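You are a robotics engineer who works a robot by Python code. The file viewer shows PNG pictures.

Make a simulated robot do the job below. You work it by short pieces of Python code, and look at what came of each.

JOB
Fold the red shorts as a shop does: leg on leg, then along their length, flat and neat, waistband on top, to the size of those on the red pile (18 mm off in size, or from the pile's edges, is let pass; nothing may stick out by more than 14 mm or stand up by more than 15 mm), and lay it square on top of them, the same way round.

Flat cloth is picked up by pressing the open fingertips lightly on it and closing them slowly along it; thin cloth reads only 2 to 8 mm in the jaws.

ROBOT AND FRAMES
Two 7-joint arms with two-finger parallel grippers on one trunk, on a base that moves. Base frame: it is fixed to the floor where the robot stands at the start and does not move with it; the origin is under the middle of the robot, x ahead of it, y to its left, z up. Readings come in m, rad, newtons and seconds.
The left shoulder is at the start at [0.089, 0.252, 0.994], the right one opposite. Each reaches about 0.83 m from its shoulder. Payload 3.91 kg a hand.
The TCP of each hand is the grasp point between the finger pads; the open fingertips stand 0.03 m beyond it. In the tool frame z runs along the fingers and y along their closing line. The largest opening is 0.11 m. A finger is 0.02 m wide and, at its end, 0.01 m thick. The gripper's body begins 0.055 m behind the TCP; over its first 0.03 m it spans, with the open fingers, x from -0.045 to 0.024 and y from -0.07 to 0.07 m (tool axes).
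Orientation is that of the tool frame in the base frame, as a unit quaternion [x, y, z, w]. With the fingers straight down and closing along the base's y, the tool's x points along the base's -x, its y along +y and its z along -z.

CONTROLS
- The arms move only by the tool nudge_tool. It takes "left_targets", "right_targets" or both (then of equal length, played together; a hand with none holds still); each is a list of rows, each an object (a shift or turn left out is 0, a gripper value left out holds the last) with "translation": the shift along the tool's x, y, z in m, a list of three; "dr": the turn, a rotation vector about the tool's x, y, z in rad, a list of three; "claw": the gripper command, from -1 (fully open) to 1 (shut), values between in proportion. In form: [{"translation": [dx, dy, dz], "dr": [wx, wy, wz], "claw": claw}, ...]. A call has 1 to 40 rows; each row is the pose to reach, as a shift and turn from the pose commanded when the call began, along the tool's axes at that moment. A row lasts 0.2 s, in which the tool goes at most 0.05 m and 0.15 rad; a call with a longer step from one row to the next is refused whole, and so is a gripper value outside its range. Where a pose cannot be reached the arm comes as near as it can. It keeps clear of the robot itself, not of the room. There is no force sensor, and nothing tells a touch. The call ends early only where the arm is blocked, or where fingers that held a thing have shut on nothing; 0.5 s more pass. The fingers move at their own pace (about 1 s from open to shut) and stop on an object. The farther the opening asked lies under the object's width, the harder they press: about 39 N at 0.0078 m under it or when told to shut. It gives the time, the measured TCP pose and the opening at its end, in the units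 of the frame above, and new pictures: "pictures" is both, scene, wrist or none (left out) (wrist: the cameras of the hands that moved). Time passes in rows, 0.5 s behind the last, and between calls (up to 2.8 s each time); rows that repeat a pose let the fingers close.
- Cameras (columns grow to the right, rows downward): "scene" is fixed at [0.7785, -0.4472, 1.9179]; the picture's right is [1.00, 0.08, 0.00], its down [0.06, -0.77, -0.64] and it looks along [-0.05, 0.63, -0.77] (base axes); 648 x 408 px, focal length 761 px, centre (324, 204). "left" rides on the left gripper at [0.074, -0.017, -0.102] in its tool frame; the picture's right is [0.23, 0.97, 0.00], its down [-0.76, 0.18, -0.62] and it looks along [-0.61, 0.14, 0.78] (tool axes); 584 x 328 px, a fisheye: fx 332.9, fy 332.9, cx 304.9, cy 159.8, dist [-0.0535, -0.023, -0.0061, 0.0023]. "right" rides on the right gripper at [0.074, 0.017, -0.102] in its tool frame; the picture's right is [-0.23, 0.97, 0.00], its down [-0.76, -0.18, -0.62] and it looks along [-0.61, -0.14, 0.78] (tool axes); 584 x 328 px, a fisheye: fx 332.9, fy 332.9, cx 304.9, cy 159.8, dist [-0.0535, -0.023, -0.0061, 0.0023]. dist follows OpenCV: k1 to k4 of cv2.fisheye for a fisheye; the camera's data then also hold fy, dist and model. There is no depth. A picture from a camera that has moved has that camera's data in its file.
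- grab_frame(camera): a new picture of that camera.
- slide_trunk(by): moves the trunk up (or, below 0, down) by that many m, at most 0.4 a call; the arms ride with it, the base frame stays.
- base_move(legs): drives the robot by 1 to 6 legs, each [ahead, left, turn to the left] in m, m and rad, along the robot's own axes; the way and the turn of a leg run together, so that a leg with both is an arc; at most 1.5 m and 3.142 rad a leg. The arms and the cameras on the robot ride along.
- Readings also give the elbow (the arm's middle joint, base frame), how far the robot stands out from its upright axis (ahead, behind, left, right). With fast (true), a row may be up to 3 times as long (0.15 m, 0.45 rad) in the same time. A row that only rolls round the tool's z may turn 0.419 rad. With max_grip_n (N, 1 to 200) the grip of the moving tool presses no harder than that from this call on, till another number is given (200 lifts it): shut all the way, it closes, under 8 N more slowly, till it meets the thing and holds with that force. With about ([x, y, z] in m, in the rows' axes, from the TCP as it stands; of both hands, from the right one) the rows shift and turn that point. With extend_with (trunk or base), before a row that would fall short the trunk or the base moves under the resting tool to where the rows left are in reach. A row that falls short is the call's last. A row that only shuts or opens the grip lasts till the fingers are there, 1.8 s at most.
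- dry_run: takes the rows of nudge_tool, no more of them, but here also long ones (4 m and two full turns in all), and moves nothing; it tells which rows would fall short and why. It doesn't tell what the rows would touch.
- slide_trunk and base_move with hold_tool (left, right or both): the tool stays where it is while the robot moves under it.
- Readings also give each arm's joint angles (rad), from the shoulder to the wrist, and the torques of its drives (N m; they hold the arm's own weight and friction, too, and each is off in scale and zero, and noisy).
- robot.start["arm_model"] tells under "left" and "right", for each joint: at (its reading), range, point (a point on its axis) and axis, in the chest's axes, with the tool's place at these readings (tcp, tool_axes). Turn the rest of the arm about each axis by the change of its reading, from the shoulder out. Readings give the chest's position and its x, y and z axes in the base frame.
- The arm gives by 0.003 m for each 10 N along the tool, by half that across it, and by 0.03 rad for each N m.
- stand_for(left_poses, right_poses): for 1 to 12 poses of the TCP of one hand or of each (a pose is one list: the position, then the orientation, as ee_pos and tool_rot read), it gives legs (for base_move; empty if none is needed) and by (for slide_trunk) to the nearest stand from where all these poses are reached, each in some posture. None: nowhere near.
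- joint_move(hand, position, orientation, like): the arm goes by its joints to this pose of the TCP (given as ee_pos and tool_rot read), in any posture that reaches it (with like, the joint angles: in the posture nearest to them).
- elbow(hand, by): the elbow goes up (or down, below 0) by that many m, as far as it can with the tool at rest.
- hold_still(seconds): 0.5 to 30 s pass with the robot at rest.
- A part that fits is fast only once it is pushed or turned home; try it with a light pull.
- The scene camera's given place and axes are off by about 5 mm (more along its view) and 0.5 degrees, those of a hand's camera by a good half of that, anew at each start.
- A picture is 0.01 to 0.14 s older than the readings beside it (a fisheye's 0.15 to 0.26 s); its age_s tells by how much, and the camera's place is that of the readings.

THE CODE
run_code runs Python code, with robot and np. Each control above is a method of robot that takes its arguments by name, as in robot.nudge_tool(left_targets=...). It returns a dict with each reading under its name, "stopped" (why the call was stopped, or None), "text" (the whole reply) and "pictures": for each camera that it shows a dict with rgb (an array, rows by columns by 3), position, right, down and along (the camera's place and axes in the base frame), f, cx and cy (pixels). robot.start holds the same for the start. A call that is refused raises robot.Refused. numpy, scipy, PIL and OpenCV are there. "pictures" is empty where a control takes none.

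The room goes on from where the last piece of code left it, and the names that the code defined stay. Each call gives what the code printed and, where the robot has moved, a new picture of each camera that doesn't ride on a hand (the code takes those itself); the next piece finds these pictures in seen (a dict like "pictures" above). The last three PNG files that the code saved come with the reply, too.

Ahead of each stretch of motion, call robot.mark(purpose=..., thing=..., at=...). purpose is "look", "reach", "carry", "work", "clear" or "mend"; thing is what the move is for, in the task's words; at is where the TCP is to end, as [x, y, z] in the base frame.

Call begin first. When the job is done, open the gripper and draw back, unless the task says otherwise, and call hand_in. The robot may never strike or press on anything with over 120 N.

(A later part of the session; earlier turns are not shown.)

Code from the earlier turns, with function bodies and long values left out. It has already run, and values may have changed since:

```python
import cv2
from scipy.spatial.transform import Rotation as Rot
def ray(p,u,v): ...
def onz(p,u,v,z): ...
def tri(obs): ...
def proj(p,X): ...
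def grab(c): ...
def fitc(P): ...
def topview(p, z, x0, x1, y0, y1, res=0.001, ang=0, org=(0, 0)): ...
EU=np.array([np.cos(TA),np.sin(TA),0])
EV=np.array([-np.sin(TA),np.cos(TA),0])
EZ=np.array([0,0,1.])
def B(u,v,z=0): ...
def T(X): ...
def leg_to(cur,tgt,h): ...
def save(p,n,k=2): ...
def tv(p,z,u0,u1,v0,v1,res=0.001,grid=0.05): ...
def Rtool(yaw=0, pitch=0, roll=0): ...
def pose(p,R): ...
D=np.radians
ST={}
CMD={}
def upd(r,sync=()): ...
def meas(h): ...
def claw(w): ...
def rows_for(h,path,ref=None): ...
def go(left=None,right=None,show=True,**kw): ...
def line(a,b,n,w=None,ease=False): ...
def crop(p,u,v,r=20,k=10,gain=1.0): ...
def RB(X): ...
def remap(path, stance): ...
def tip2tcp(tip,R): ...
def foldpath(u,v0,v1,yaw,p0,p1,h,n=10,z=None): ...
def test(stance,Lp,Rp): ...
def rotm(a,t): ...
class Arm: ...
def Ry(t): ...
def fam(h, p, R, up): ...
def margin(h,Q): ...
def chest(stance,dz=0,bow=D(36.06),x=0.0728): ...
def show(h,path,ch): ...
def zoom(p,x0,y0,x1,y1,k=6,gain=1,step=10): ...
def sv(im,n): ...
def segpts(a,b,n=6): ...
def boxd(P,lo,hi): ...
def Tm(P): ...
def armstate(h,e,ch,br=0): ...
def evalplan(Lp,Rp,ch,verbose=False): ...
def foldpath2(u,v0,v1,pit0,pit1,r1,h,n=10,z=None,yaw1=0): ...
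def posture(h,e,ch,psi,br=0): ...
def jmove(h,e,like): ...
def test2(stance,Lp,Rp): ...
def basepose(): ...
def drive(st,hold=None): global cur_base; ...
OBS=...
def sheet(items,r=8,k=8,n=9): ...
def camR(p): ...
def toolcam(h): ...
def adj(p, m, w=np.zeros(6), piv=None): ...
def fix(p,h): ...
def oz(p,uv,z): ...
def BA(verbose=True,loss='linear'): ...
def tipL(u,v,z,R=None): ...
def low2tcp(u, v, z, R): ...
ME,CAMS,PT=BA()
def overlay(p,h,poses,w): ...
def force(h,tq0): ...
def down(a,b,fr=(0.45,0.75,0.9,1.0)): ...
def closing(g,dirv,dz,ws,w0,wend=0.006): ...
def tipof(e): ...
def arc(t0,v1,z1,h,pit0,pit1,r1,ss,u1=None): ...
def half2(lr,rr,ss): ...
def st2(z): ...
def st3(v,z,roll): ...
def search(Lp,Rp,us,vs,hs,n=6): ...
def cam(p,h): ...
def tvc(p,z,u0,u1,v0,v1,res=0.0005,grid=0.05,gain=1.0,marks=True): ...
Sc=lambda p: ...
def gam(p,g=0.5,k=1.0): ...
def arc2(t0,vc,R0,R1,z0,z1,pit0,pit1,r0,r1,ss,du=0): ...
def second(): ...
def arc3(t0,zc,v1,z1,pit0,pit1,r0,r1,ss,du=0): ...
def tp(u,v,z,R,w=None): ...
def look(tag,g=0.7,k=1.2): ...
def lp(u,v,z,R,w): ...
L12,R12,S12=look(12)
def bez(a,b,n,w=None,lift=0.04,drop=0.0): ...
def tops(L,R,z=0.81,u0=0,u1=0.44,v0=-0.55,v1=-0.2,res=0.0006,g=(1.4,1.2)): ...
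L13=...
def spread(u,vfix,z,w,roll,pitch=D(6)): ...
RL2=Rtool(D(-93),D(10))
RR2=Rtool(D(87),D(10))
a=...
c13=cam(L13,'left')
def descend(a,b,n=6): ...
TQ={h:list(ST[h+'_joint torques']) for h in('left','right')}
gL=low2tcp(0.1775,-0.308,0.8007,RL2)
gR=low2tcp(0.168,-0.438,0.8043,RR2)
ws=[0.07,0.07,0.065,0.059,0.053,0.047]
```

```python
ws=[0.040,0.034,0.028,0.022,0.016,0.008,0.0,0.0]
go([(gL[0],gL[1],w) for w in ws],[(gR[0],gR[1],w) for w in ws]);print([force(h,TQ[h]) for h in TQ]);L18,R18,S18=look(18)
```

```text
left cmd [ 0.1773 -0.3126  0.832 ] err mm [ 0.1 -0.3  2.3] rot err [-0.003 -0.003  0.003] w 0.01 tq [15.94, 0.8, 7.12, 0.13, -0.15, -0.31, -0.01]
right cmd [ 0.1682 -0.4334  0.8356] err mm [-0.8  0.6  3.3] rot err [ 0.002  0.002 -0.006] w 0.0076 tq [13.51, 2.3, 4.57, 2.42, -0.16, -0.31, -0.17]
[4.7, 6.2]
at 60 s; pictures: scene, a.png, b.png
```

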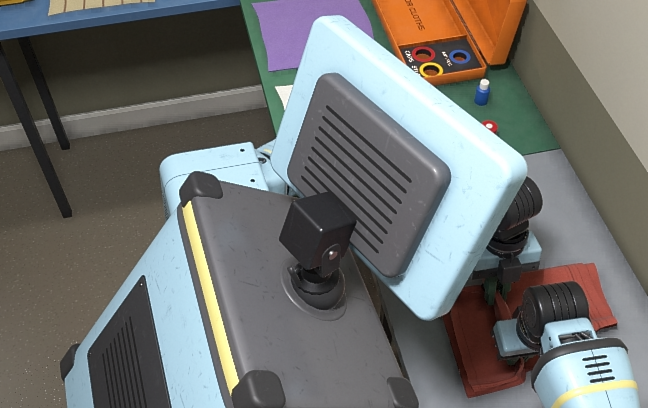

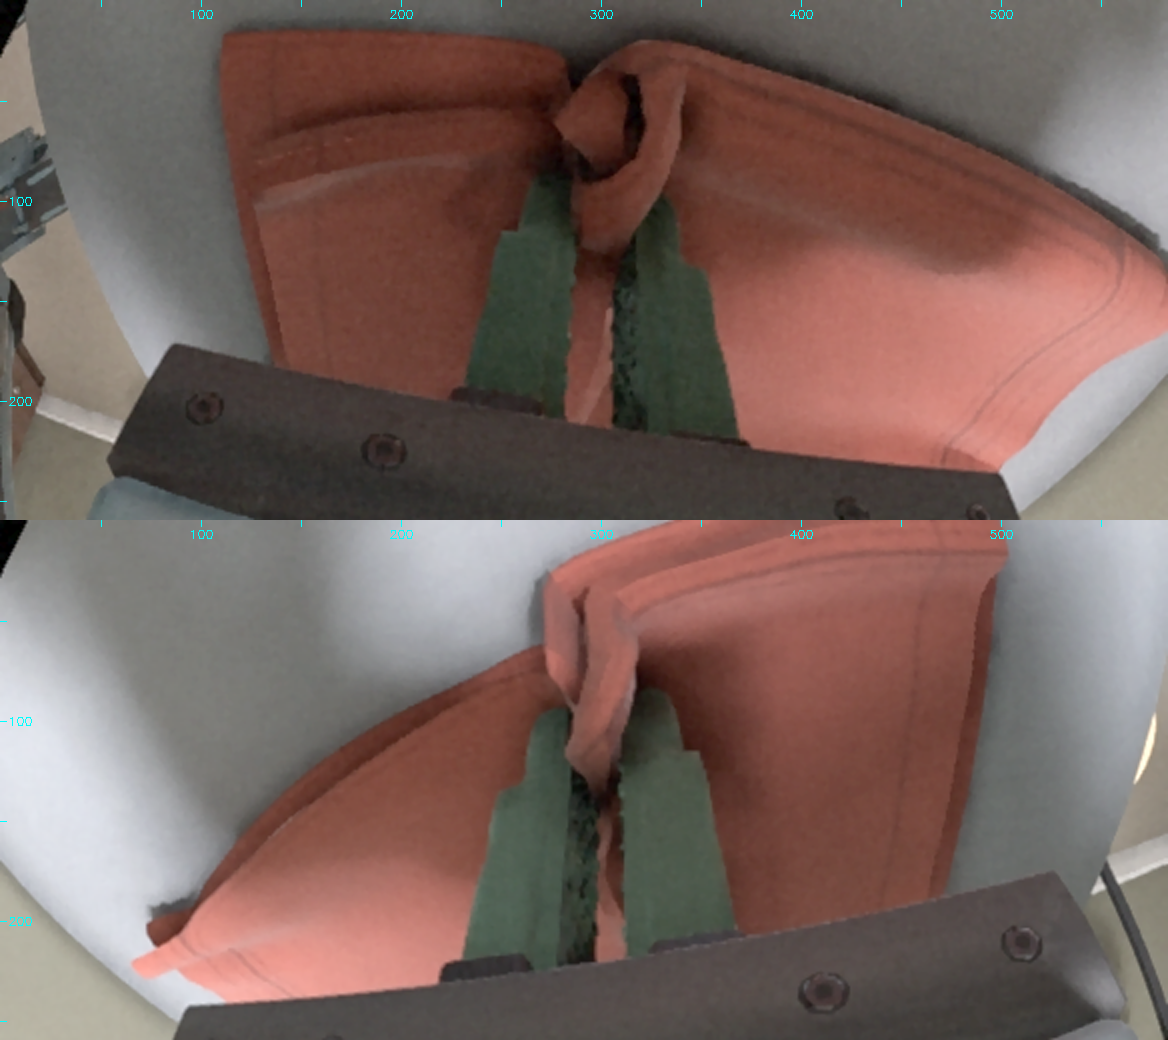

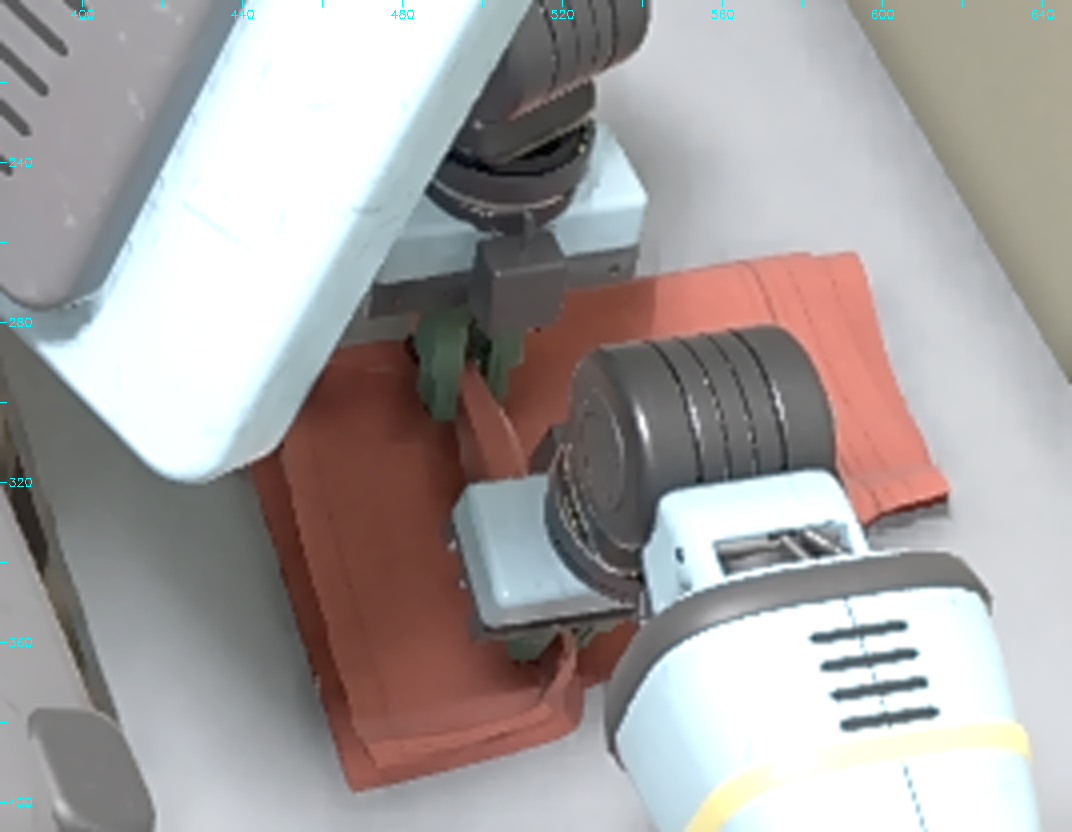

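```python
OFF={'left':-0.001*EU+0.001*EV+0.0027*EZ,'right':0.0018*EU-0.001*EV-0.0019*EZ}
G={h:(meas(h)[0]+OFF[h],CMD[h][1]) for h in OFF}
tips={h:G[h][0]+0.03*G[h][1][:,2] for h in G};M0=(tips['left']+tips['right'])/2
print({h:T(tips[h]) for h in tips},T(M0))
Rz3=Rot.from_euler('z',D(-3)).as_matrix();E1=Rz3@EV;E2=Rz3@EU
def bundle(u,v,z,yaw,tilt,w=None):
    Rb=Rot.from_euler('z',yaw).as_matrix()@Rot.from_rotvec(-tilt*E1).as_matrix()
    return [(B(u,v,z)+Rb@(G[h][0]-M0)-OFF[h],Rb@G[h][1],w) for h in('left','right')]
print(bundle(0.1,-0.6,0.9,D(-85.4),D(45))[0][1][:,2]@np.c_[EU,EV,EZ])
YF=D(-85.4)
def stool_ok(u,v,h):
    c,s=np.cos(D(h)),np.sin(D(h));m=1
    for P in((-0.4875,-0.095),(-0.18,-0.114),(-0.33,-0.08)):
        d=np.array(P)-[u,v];x,y=c*d[0]+s*d[1],-s*d[0]+c*d[1];m=min(m,np.hypot(max(abs(x+0.06)-0.26,0),max(abs(y)-0.2,0)))
    return m
for t0_,t1 in((10,30),(15,40),(20,45)):
    P=[bundle(0.107,-0.735,1.01,YF,D(t0_)),bundle(0.104,-0.64,0.93,YF,D((t0_+t1)/2+5)),bundle(0.102,-0.56,0.848,YF,D(t1)),bundle(0.102,-0.52,0.88,YF,D(t1))]
    res=[(round(evalplan([p[0] for p in P],[p[1] for p in P],chest((u,v,D(h)))),3),u,v,h) for u in(-0.27,-0.3,-0.33,-0.36,-0.39) for v in(-0.38,-0.41,-0.44,-0.47,-0.5,-0.53) for h in(-35,-28,-21,-14,-7,0) if stool_ok(u,v,h)>0.05]
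    res.sort(reverse=True);print(t0_,t1,[(float(a),b,c_,d_) for a,b,c_,d_ in res[:7]])
```

```text
{'left': array([ 0.176 , -0.3171,  0.8075]), 'right': array([ 0.1695, -0.4285,  0.8075])} [ 0.1728 -0.3728  0.8075]
[-0.1541 -0.7009 -0.6964]
10 30 [(0.013, -0.3, -0.44, -21), (0.013, -0.3, -0.47, -14), (0.013, -0.3, -0.47, -21), (0.013, -0.3, -0.5, -7), (0.013, -0.3, -0.5, -14), (0.013, -0.3, -0.53, -7), (0.013, -0.33, -0.44, -21)]
15 40 [(0.02, -0.3, -0.44, -14), (0.02, -0.3, -0.5, -7), (0.02, -0.33, -0.44, -21), (0.02, -0.33, -0.47, -14), (0.02, -0.33, -0.5, -7), (0.018, -0.3, -0.47, -14), (0.017, -0.36, -0.44, -21)]
20 45 [(0.017, -0.3, -0.41, -14), (0.015, -0.33, -0.44, -14), (0.012, -0.3, -0.44, -14), (0.009, -0.36, -0.5, -7), (0.008, -0.33, -0.47, -14), (0.007, -0.3, -0.47, -14), (0.006, -0.36, -0.47, -14)]
at 60 s; pictures: none, as the robot has not moved
```

```python
def split(P): return [p[0] for p in P],[p[1] for p in P]
lift=[bundle(0.1728-0.015*s,-0.3728-0.02*s*s,0.8075+0.21*s,D(-12)*s*s,0) for s in(0.015,0.05,0.11,0.19,0.29,0.40,0.52,0.64,0.76,0.86,0.94,0.985,1.0)]
Lp,Rp=split(lift);print(robot.dry_run(left_targets=rows_for('left',Lp),right_targets=rows_for('right',Rp))['text'])
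def laypath(t0_,t1,ss):
    out=[]
    for s in ss:
        v=-0.722+0.162*(0.55*s+0.45*np.sin(s*np.pi/2));z=1.0-0.155*(0.75*s+0.25*(1-np.cos(s*np.pi/2)))
        out.append(bundle(0.102-(v+0.56)*0.028,v,z,YF,D(t0_+(t1-t0_)*s)))
    return out
for t0_,t1 in((20,35),(20,45)):
  for st in[(-0.33,-0.44,D(-21)),(-0.33,-0.47,D(-14)),(-0.3,-0.44,D(-14)),(-0.33,-0.5,D(-7)),(-0.36,-0.46,D(-21)),(-0.33,-0.44,D(-14))]:
    P=[bundle(0.13,-0.62,1.0175,D(-60),D(10)),bundle(0.107,-0.722,1.015,YF,D(t0_))]+laypath(t0_,t1,np.linspace(0,1,7))+[bundle(0.102,-0.52,0.88,YF,D(t1))]
    l,r_=split(P)
    t=robot.dry_run(left_targets=rows_for('left',Lp[-1:]+remap(l,st)),right_targets=rows_for('right',Rp[-1:]+remap(r_,st)))['text'];print(t1,np.round(st,2),t[:330])
```

```text
every row is in reach
35 [-0.33 -0.44 -0.37] right hand would fall short: row 11 (row 11: the arm would meet the robot's body; short by 0.053 m and 0.0 rad; the last pose is in reach with the trunk moved by 0.15 m; with extend_with the robot looks for a place from which the rows are in reach)
35 [-0.33 -0.47 -0.24] right hand would fall short: row 11 (row 11: the arm would meet the robot's body; short by 0.039 m and 0.0 rad; the last pose is in reach with the trunk moved by 0.1 m; with extend_with the robot looks for a place from which the rows are in reach)
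35 [-0.3  -0.44 -0.24] every row is in reach
35 [-0.33 -0.5  -0.12] left hand would fall short: row 3 (row 3: the arm would meet the robot's body; short by 0.013 m and 0.052 rad; another posture of the arm reaches the last pose; with extend_with the robot looks for a place from which the rows are in reach)
right hand would fall short: row 11 (row 11: the arm would meet the robot's body; short by
35 [-0.36 -0.46 -0.37] right hand would fall short: row 10, 11 (row 10: the arm would meet the robot's body; short by 0.028 m and 0.035 rad; no clear posture reaches the last pose from here; it does with the base 0.0 m ahead and 0.1 to the left; it does with the tool turned by [0.332, 0.401, 0.07] rad about the base axes; with extend_with the robot lo
35 [-0.33 -0.44 -0.24] left hand would fall short: row 3, 4 (row 3: the arm would meet the robot's body; short by 0.017 m and 0.07 rad; another posture of the arm reaches the last pose; with extend_with the robot looks for a place from which the rows are in reach)
45 [-0.33 -0.44 -0.37] right hand would fall short: row 10, 11 (row 10: the arm would meet the robot's body; short by 0.035 m and 0.07 rad; no clear posture reaches the last pose from here; it does with the base 0.0 m ahead and 0.1 to the left; it does with the tool turned by [0.314, 0.401, 0.07] rad about the base axes; with extend_with the robot loo
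45 [-0.33 -0.47 -0.24] right hand would fall short: row 10, 11 (row 10: the arm would meet the robot's body; short by 0.027 m and 0.052 rad; no clear posture reaches the last pose from here; it does with the base 0.0 m ahead and 0.1 to the left; it does with the tool turned by [0.105, 0.471, -0.209] rad about the base axes; with extend_with the robot 
45 [-0.3  -0.44 -0.24] right hand would fall short: row 10, 11 (row 10: the arm would meet the robot's body; short by 0.005 m and 0.017 rad; the last pose is in reach with the trunk moved by 0.2 m; with extend_with the robot looks for a place from which the rows are in reach)
45 [-0.33 -0.5  -0.12] left hand would fall short: row 3 (row 3: the arm would meet the robot's body; short by 0.013 m and 0.052 rad; another posture of the arm reaches the last pose; with extend_with the robot looks for a place from which the rows are in reach)
right hand would fall short: row 10, 11 (row 10: the arm would meet the robot's body; shor
45 [-0.36 -0.46 -0.37] right hand would fall short: row 9, 10, 11 (row 9: the arm would meet the robot's body; short by 0.019 m and 0.035 rad; no clear posture reaches the last pose from here; it does with the base 0.0 m ahead and 0.1 to the left; it does with the tool turned by [0.314, 0.401, 0.07] rad about the base axes; with extend_with the robot 
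45 [-0.33 -0.44 -0.24] left hand would fall short: row 3, 4 (row 3: the arm would meet the robot's body; short by 0.017 m and 0.07 rad; another posture of the arm reaches the last pose; with extend_with the robot looks for a place from which the rows are in reach)
right hand would fall short: row 11 (row 11: the arm would meet the robot's body; short
at 60 s; pictures: scene
```

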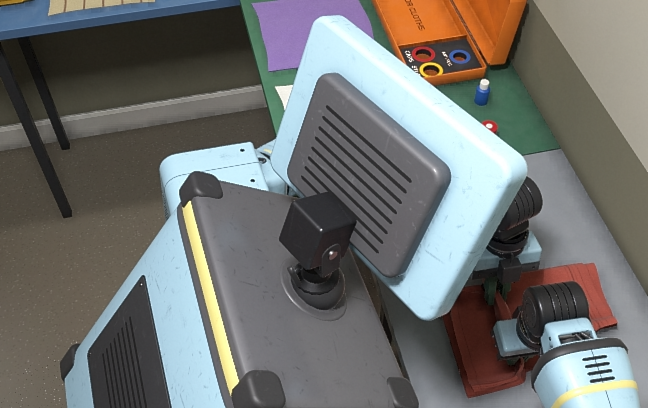

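```python
robot.mark(purpose='work',thing='red shorts, fold along their length by lifting the fold line',at=Lp[-1][0].tolist())
go(Lp[:5],Rp[:5]);L19,R19,S19=look(19)
```

```text
left cmd [ 0.1741 -0.3146  0.8952] err mm [ 0.3 -0.1  0.5] rot err [ 0.001 -0.002  0.002] w 0.01 tq [18.1, -0.64, 9.38, -0.64, 0.16, 0.02, -0.05]
right cmd [ 0.162  -0.4343  0.8998] err mm [-0.4  0.5  0.4] rot err [-0.002  0.001  0.002] w 0.0076 tq [16.35, 2.39, 8.05, 2.67, 0.05, 0.17, -0.11]
at 62 s; pictures: scene, a.png, b.png
```

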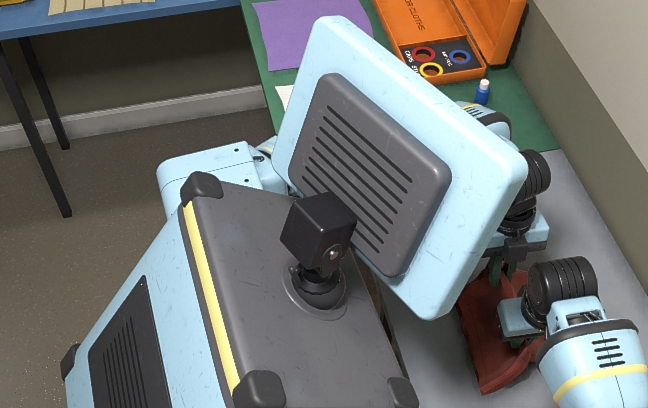

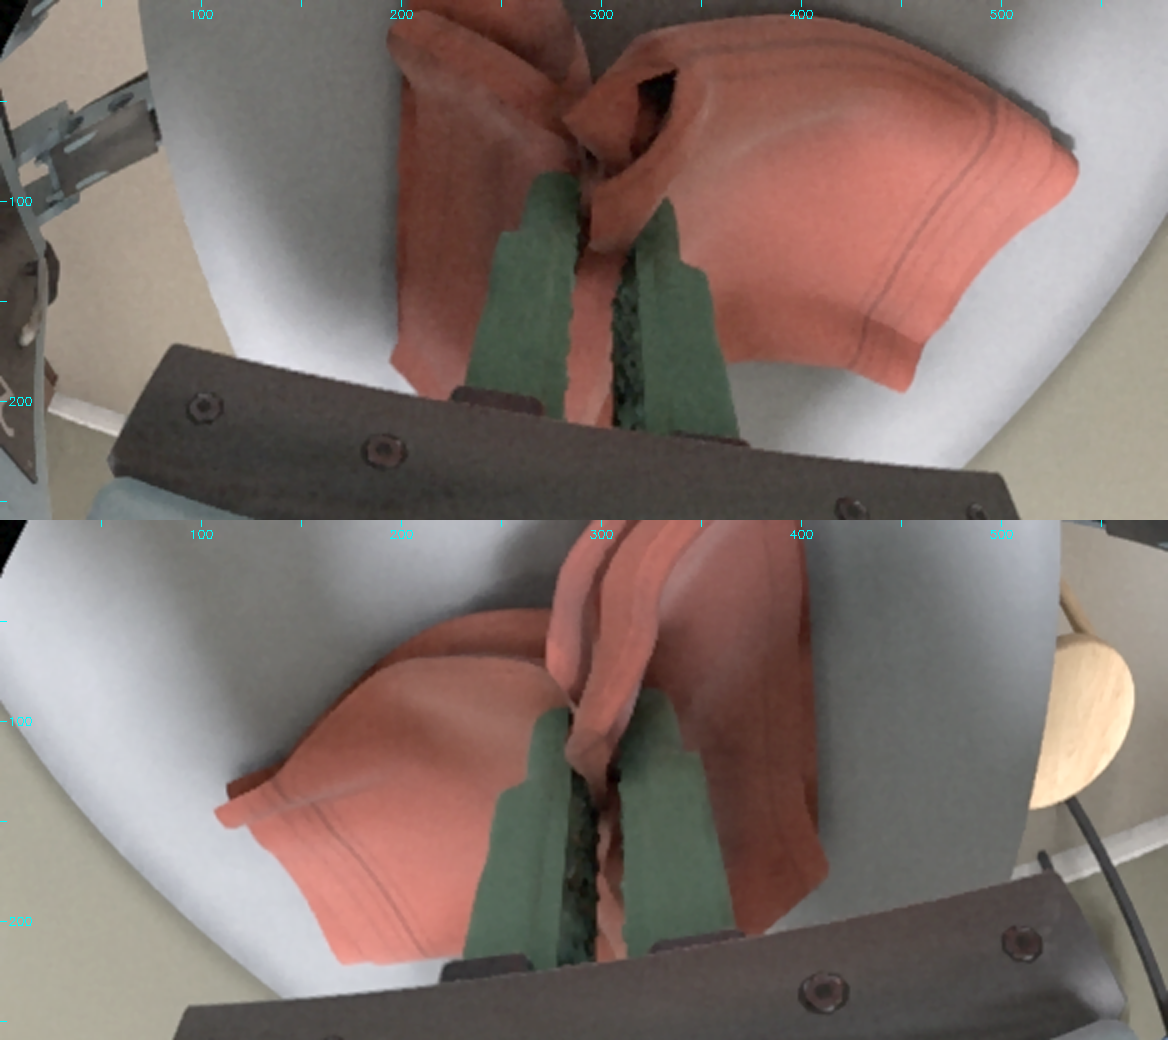

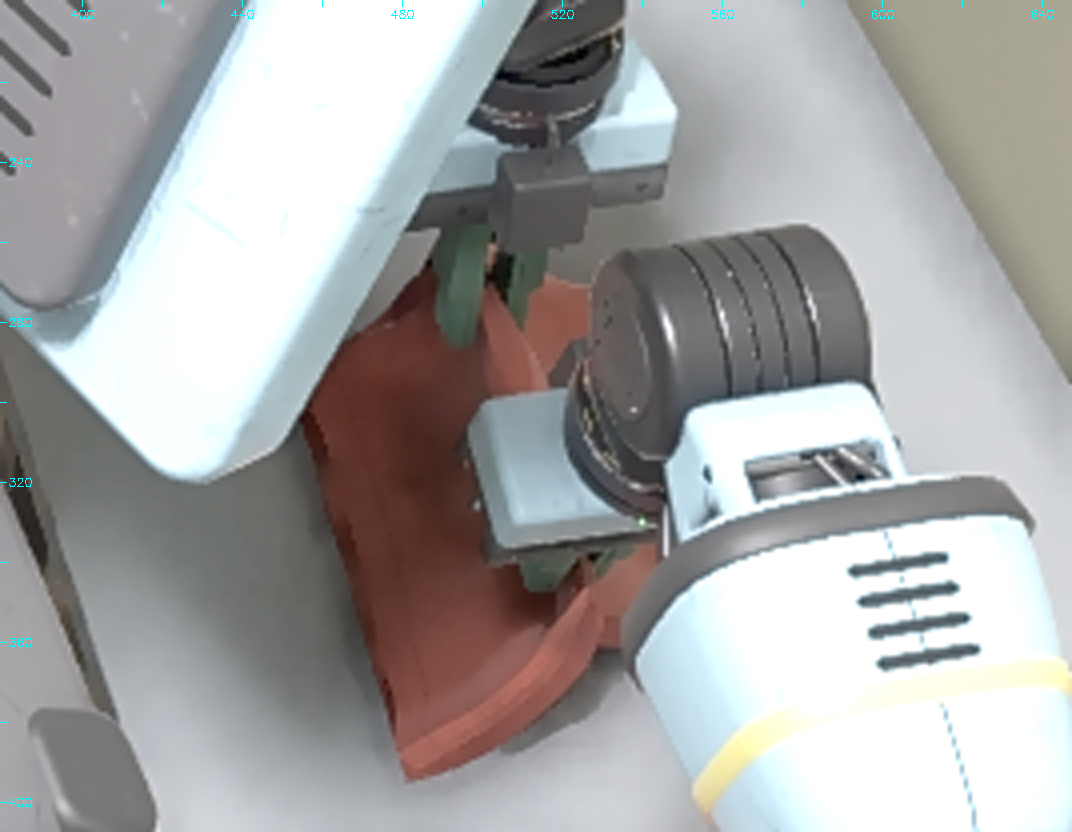

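```python
go(Lp[5:],Rp[5:]);L20,R20,S20=look(20)
```

```text
left cmd [ 0.1749 -0.3349  1.0443] err mm [ 0.7 -0.   0.1] rot err [-0.003  0.002  0.004] w 0.01 tq [17.89, -0.17, 8.34, -1.9, -0.06, 0.09, 0.09]
right cmd [ 0.1399 -0.4507  1.0489] err mm [-0.7  0.4  0.1] rot err [-0.005  0.002  0.003] w 0.0076 tq [14.61, 1.87, 6.08, 0.36, -0.04, 0.31, 0.0]
at 65 s; pictures: scene, a.png, b.png
```

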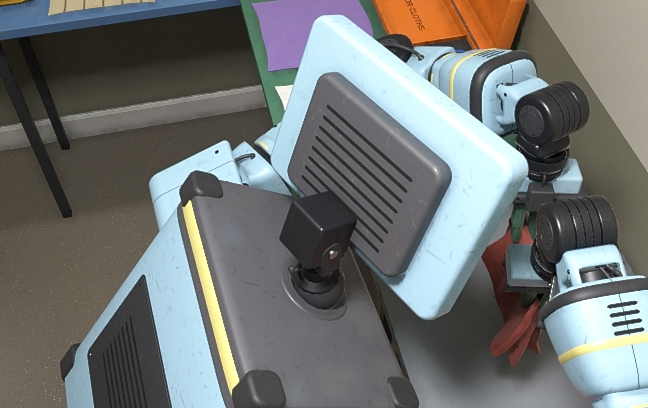

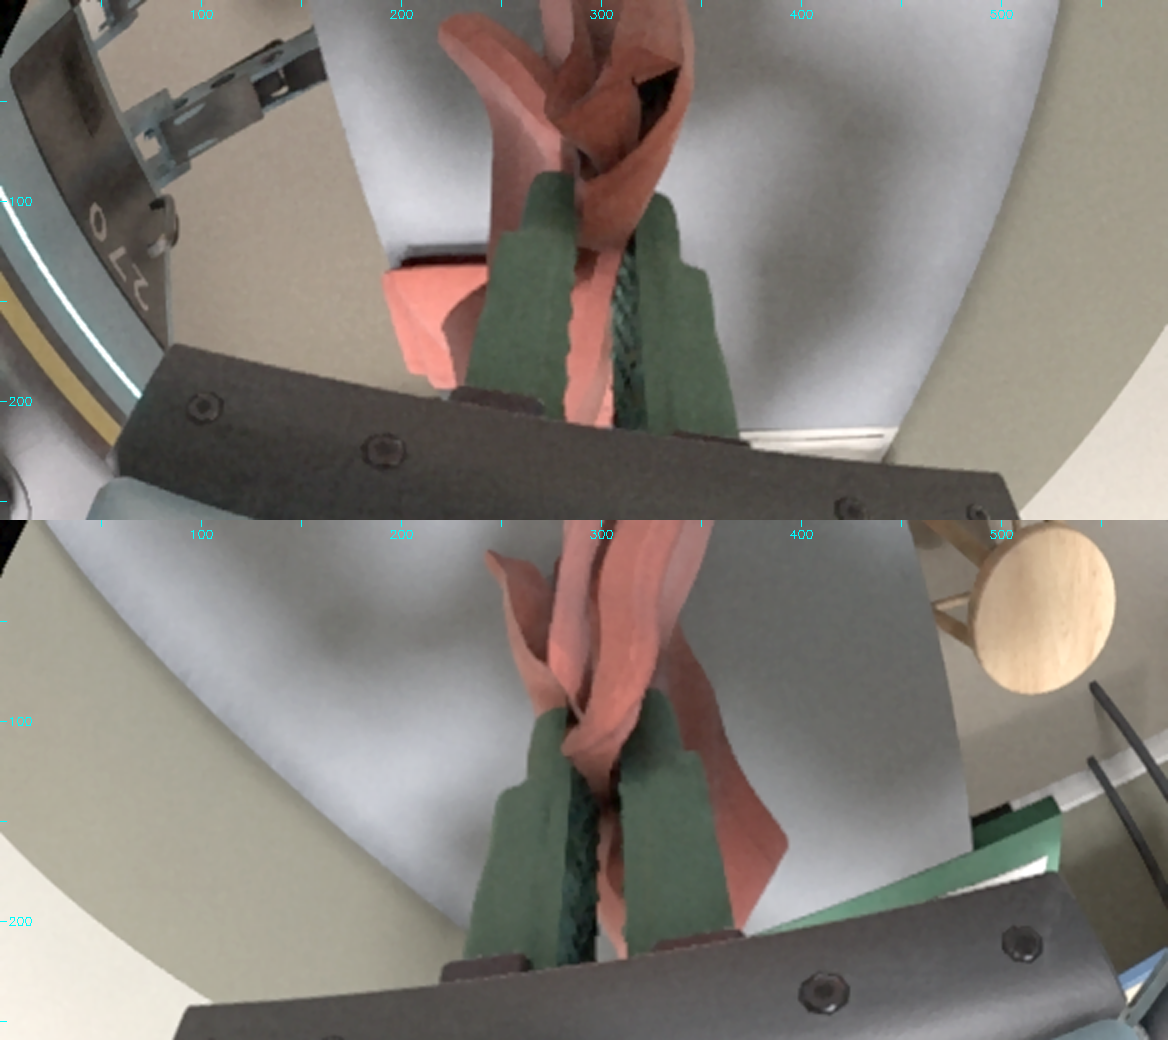

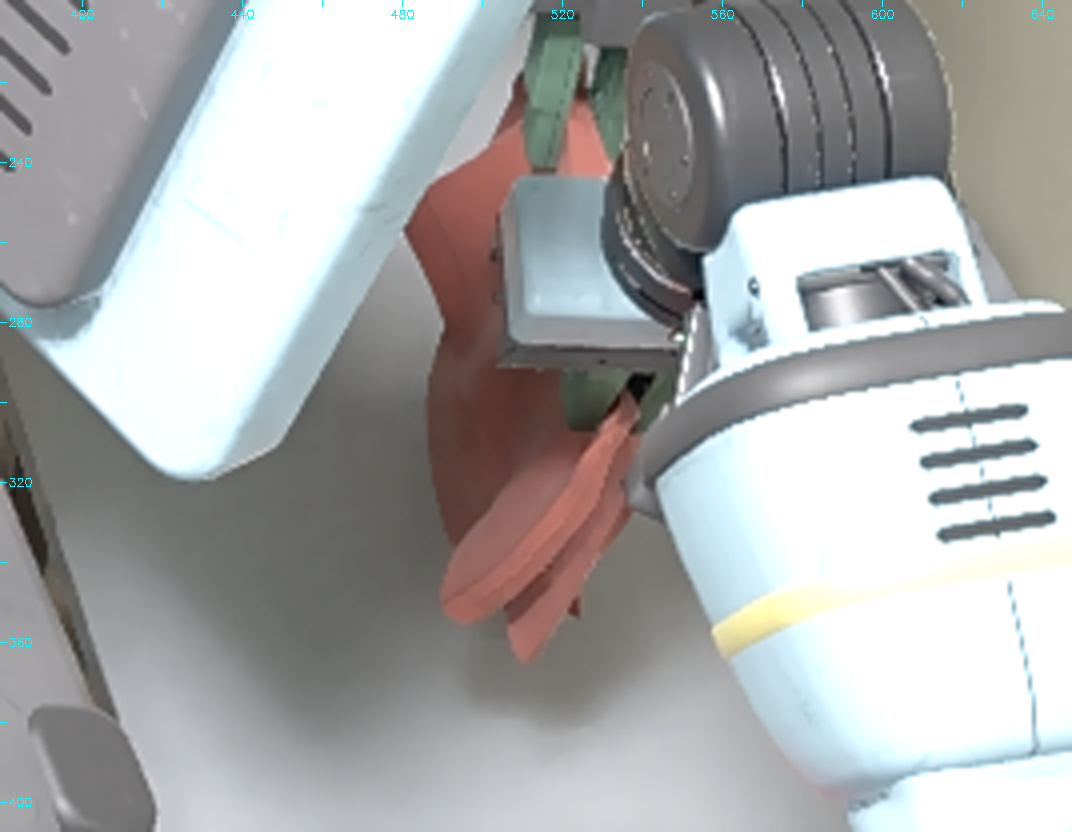

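```python
X,e=tri([(cam(R20,'right'),243.5,16.5),(Sc(S20),524,354)]);print('waist corner',T(X),e)
X,e=tri([(cam(L20,'left'),219,19),(Sc(S20),481,257)]);print('inner hem corner',T(X),e)
X,e=tri([(cam(R20,'right'),394,162),(Sc(S20),481,257)]);print('inner hem corner',T(X),e)
print([oz(cam(R20,'right'),(243,16),z) for z in(0.83,0.85,0.87)])
c20=cam(L20,'left');print('board foot',[oz(c20,uv,0.82) for uv in((372,217),(446,215))])
print('board',oz(CAMS['L1'],(15,150),0.82),oz(CAMS['L1'],(15,150),0.81))
```

```text
waist corner [ 0.1897 -0.438   0.833 ] [0.012670857767898403, 0.012670857767898587]
inner hem corner [ 0.1238 -0.3198  0.958 ] [0.0013610738333416823, 0.0013610738333417417]
inner hem corner [ 0.1248 -0.3213  0.9598] [0.0006760379286652986, 0.0006760379286653866]
[array([ 0.2029, -0.4413,  0.83  ]), array([ 0.1963, -0.4472,  0.85  ]), array([ 0.1897, -0.4531,  0.87  ])]
board foot [array([ 0.2746, -0.7527,  0.82  ]), array([ 0.4203, -0.7528,  0.82  ])]
board [ 0.2258 -0.7715  0.82  ] [ 0.2366 -0.7859  0.81  ]
at 65 s; pictures: none, as the robot has not moved
```

```python
ST3=(-0.30,-0.44,D(-14))
robot.mark(purpose='carry',thing='folded red shorts to the red pile',at=bundle(0.107,-0.722,1.015,YF,D(20))[0][0].tolist())
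old=dict(CMD);b0_=basepose()
r=drive(ST3)
def bstate():
    tp_={h:meas(h)[0]+OFF[h]+0.03*meas(h)[1][:,2] for h in OFF};Rb=meas('left')[1]@G['left'][1].T
    return T((tp_['left']+tp_['right'])/2),np.arctan2(Rb[1,0],Rb[0,0])
m,y=bstate();print(m,np.degrees(y))
ss=[0.02,0.07,0.14,0.23,0.33,0.44,0.55,0.66,0.76,0.85,0.92,0.97,1.0]
P=[bundle(m[0]+(0.107-m[0])*s,m[1]+(-0.722-m[1])*s**1.3,m[2]+0.004*np.sin(np.pi*s)+(1.015-m[2])*s,y+(YF-y)*s,D(20)*s**2) for s in ss]
Lp,Rp=split(P);l2,r2=split(laypath(20,38,np.linspace(0,1,9)))
t=robot.dry_run(left_targets=rows_for('left',Lp+l2),right_targets=rows_for('right',Rp+r2))['text'];print(t)
if t.startswith('every') and not r['stopped']:
    go(Lp,Rp)
L21,R21,S21=look(21);print(T(ST['right_elbow']),T(ST['left_elbow']))
```

```text
[0.00661475271672044, -0.013309311586690199, -0.330330570062638] None [-0.3021 -0.4385  0.    ] -13.918930702858228 [ 0.1831 -0.5092  1.0444] [ 0.1124 -0.6068  1.0486] 66.9
[ 0.1481 -0.558   1.0173] -30.704160917559236
every row is in reach
left cmd [ 0.1687 -0.7115  1.0402] err mm [-0.4  0.1  0.1] rot err [-0.001  0.004  0.005] w 0.0086 tq [18.45, 3.01, 7.39, -1.86, -0.15, 0.53, 0.0]
right cmd [ 0.0439 -0.7123  1.0445] err mm [ 0.  -0.4  0.7] rot err [ 0.003  0.001 -0.   ] w 0.0073 tq [12.33, -0.07, 5.49, -0.81, -0.15, -0.16, 0.0]
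[-0.1076 -0.931   1.1729] [ 0.1179 -0.3676  1.1121]
at 71 s; pictures: scene, a.png, b.png
```

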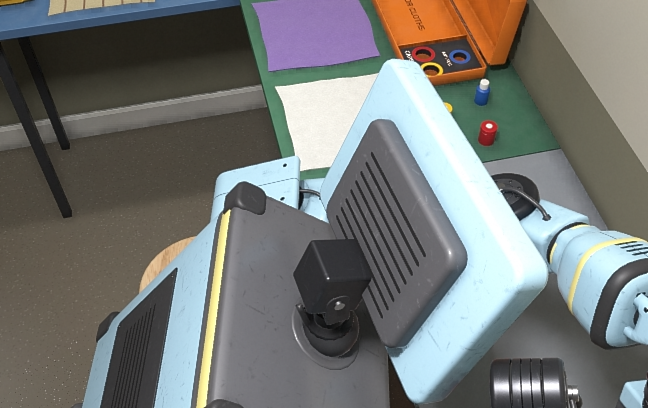

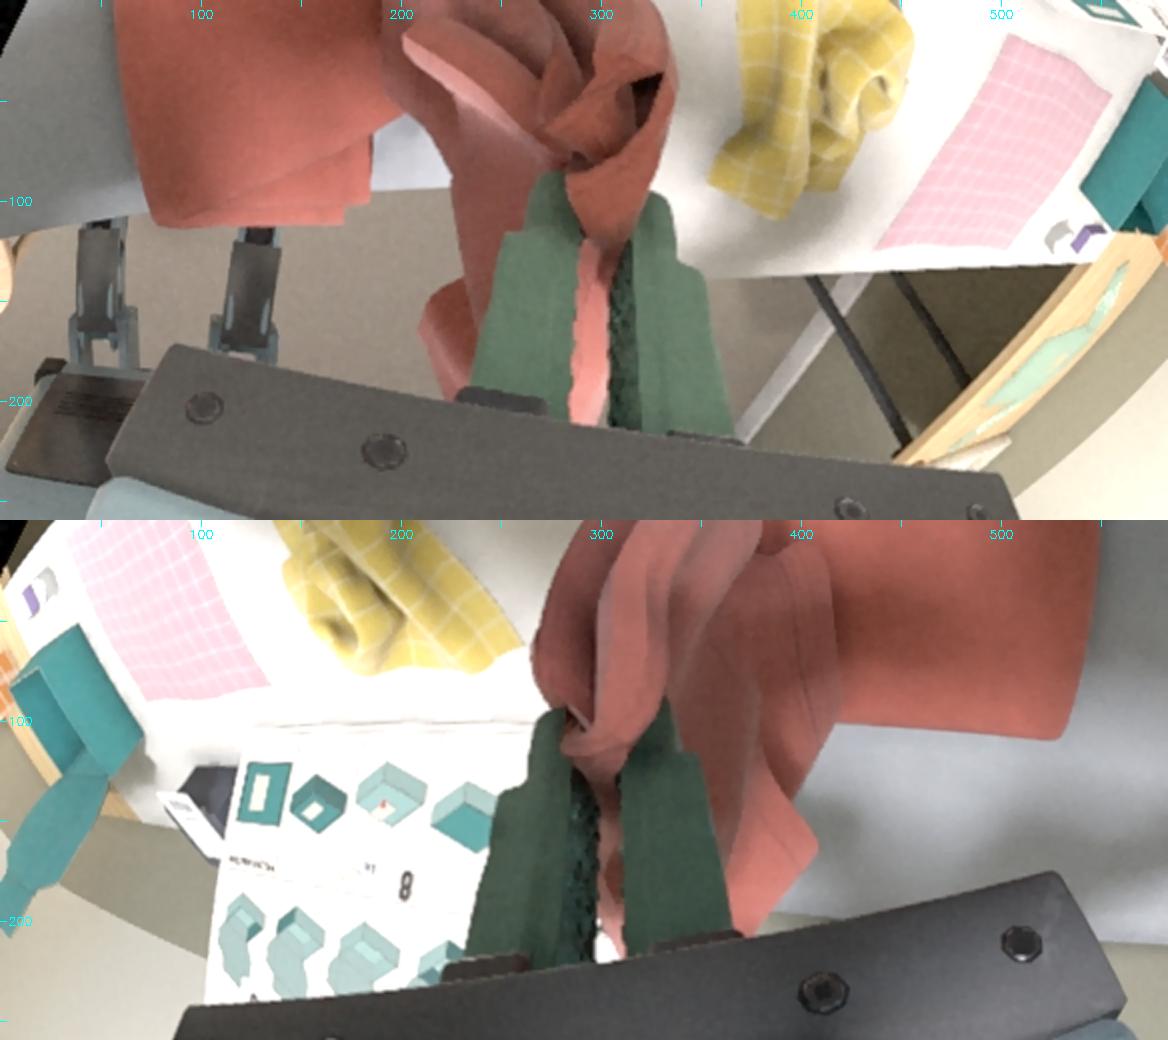

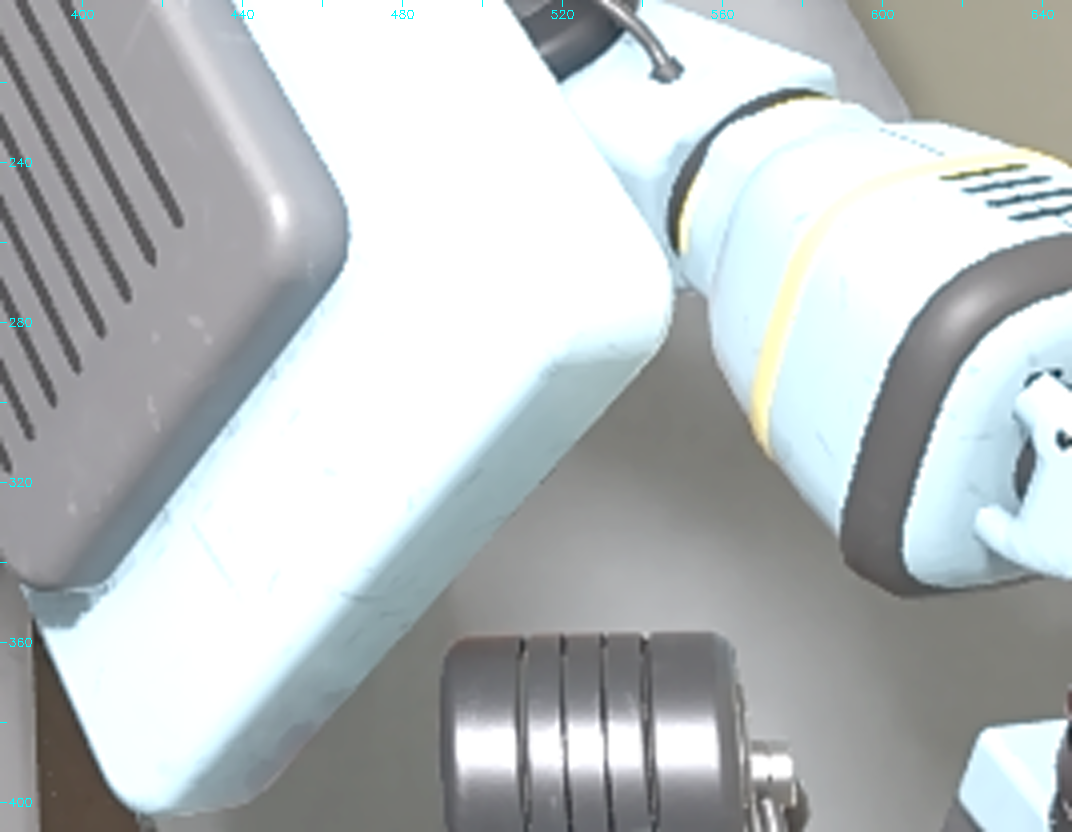

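```python
def piletop(L,R,z=0.825,name='c'):
    a=[tvc(p,z,-0.05,0.25,-0.79,-0.48,0.0005,0.02,g,False) for p,g in((cam(L,'left'),1.2),(cam(R,'right'),1.2))]
    out=np.array([(0.202,-0.534),(0.208,-0.727),(0.078,-0.732),(0.072,-0.70),(0.056,-0.673),(0.009,-0.676),(0.009,-0.66),(-0.008,-0.66),(-0.003,-0.55),(0.01,-0.539)])
    for im in a: cv2.polylines(im,[np.int32(np.c_[(-0.48-out[:,1])/0.0005,(0.25-out[:,0])/0.0005])],True,(0,255,0),1)
    sv(np.hstack(a),name)
piletop(L21,R21)
sv(zoom(gam(R21,0.8,1.3),250,0,450,220,5,1,20),'a');sv(zoom(gam(L21,0.8,1.3),170,0,370,220,5,1,20),'b')
cr_=cam(R21,'right');cl=cam(L21,'left')
for uv in((413,20),(418,100),(385,15)): print(uv,[oz(cr_,uv,z) for z in(0.84,0.85,0.86)])
print([oz(cl,(193,35),z) for z in(0.84,0.85,0.86)])
```

```text
(413, 20) [array([ 0.0937, -0.6833,  0.84  ]), array([ 0.0888, -0.6828,  0.85  ]), array([ 0.084 , -0.6824,  0.86  ])]
(418, 100) [array([ 0.1887, -0.6786,  0.84  ]), array([ 0.1804, -0.6783,  0.85  ]), array([ 0.172 , -0.6781,  0.86  ])]
(385, 15) [array([ 0.0898, -0.7087,  0.84  ]), array([ 0.0851, -0.7074,  0.85  ]), array([ 0.0803, -0.706 ,  0.86  ])]
[array([ 0.1015, -0.6861,  0.84  ]), array([ 0.1071, -0.6854,  0.85  ]), array([ 0.1126, -0.6847,  0.86  ])]
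at 71 s; pictures: c.png, a.png, b.png
```

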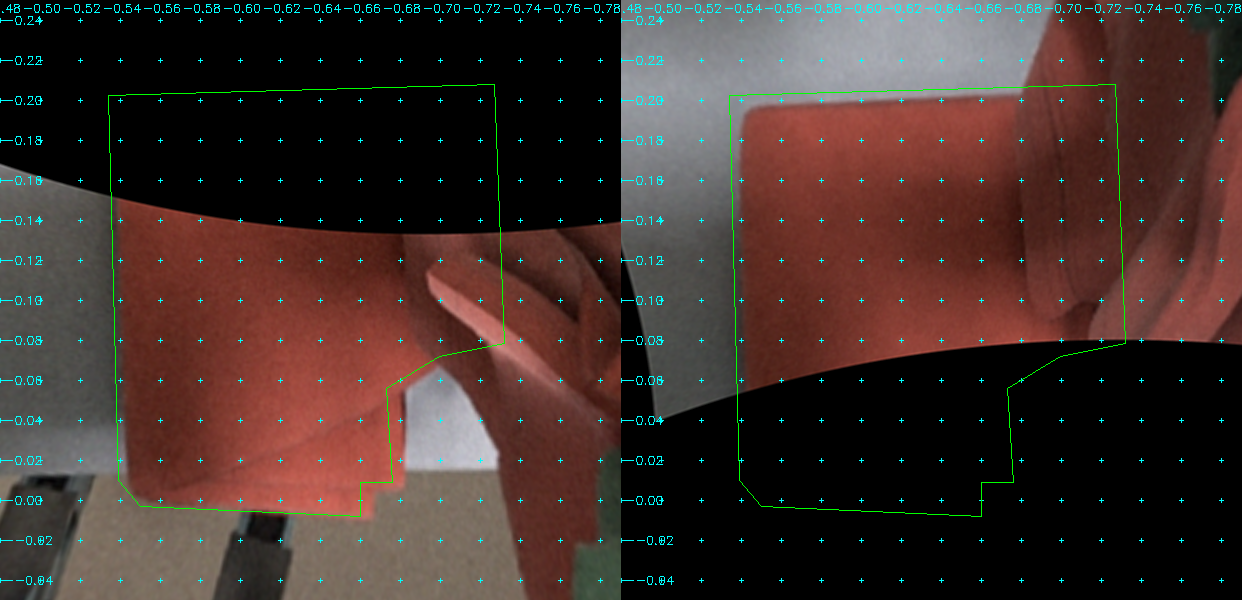

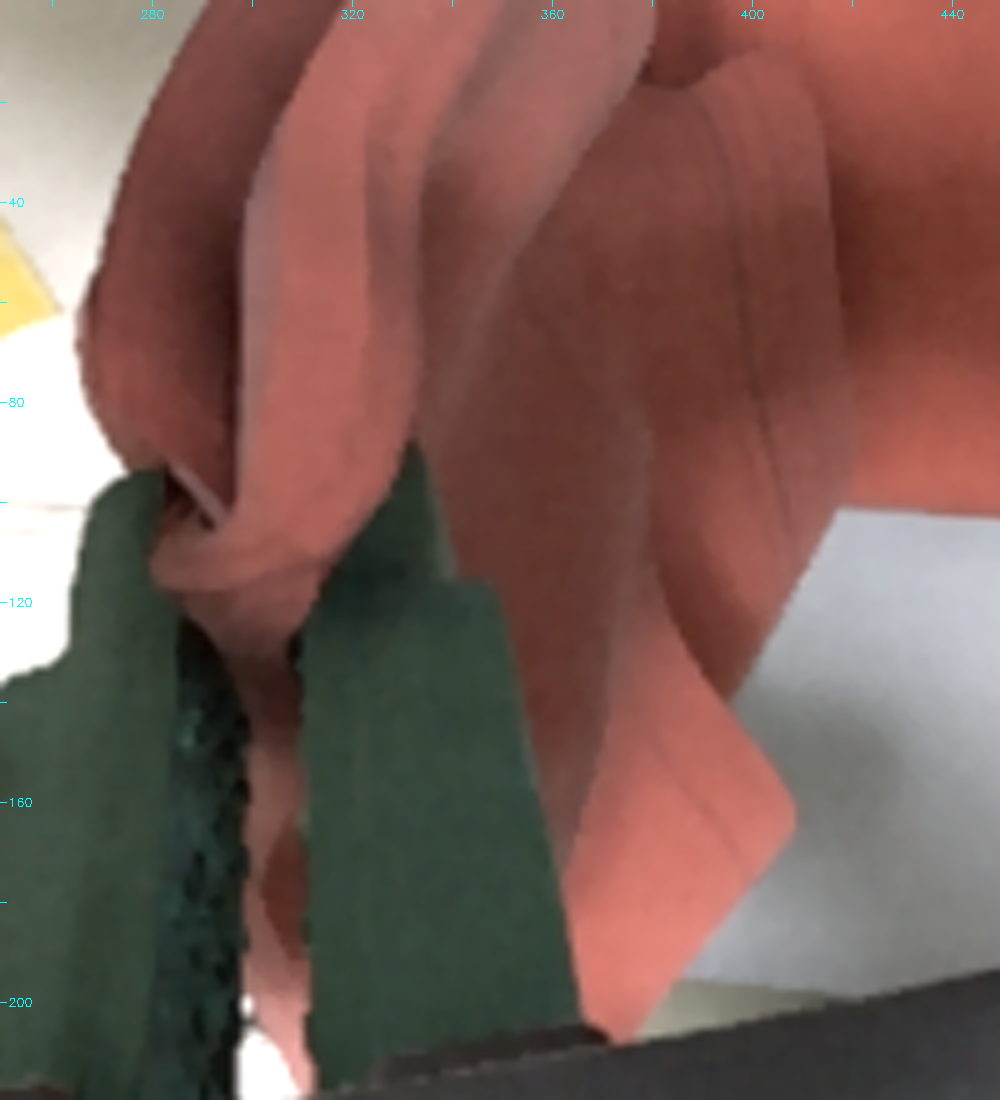

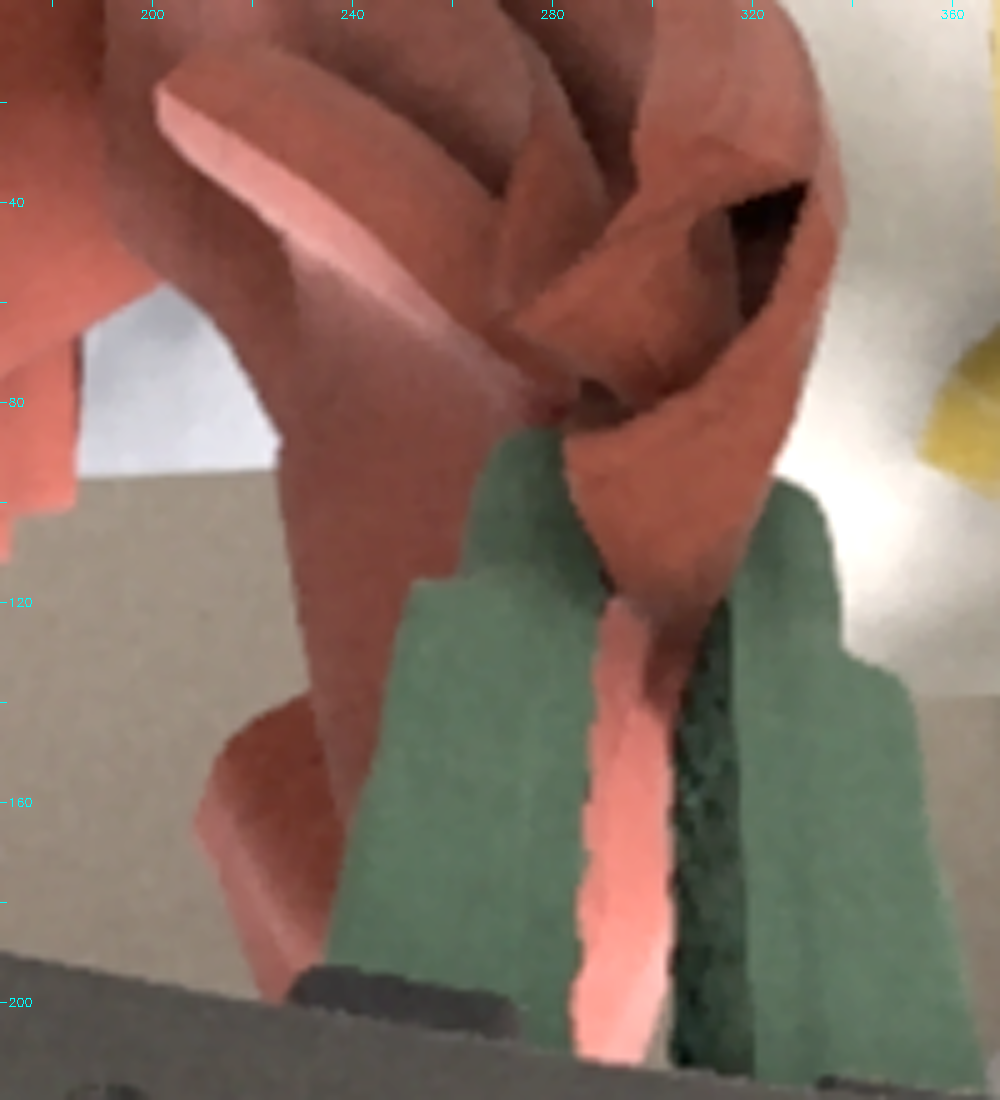

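```python
L22,R22,S22=look(22)
cr_=cam(R22,'right');cl=cam(L22,'left')
X,e=tri([(cam(R21,'right'),412,15),(cam(L21,'left'),193,47)]);print(T(X),e)
print(bstate())
```

```text
[ 0.0883 -0.6855  0.8397] [0.0011032834725438997, 0.0011032834725440087]
(array([ 0.1068, -0.7221,  1.0154]), np.float64(-1.4995604605132349))
at 71 s; pictures: a.png, b.png
```

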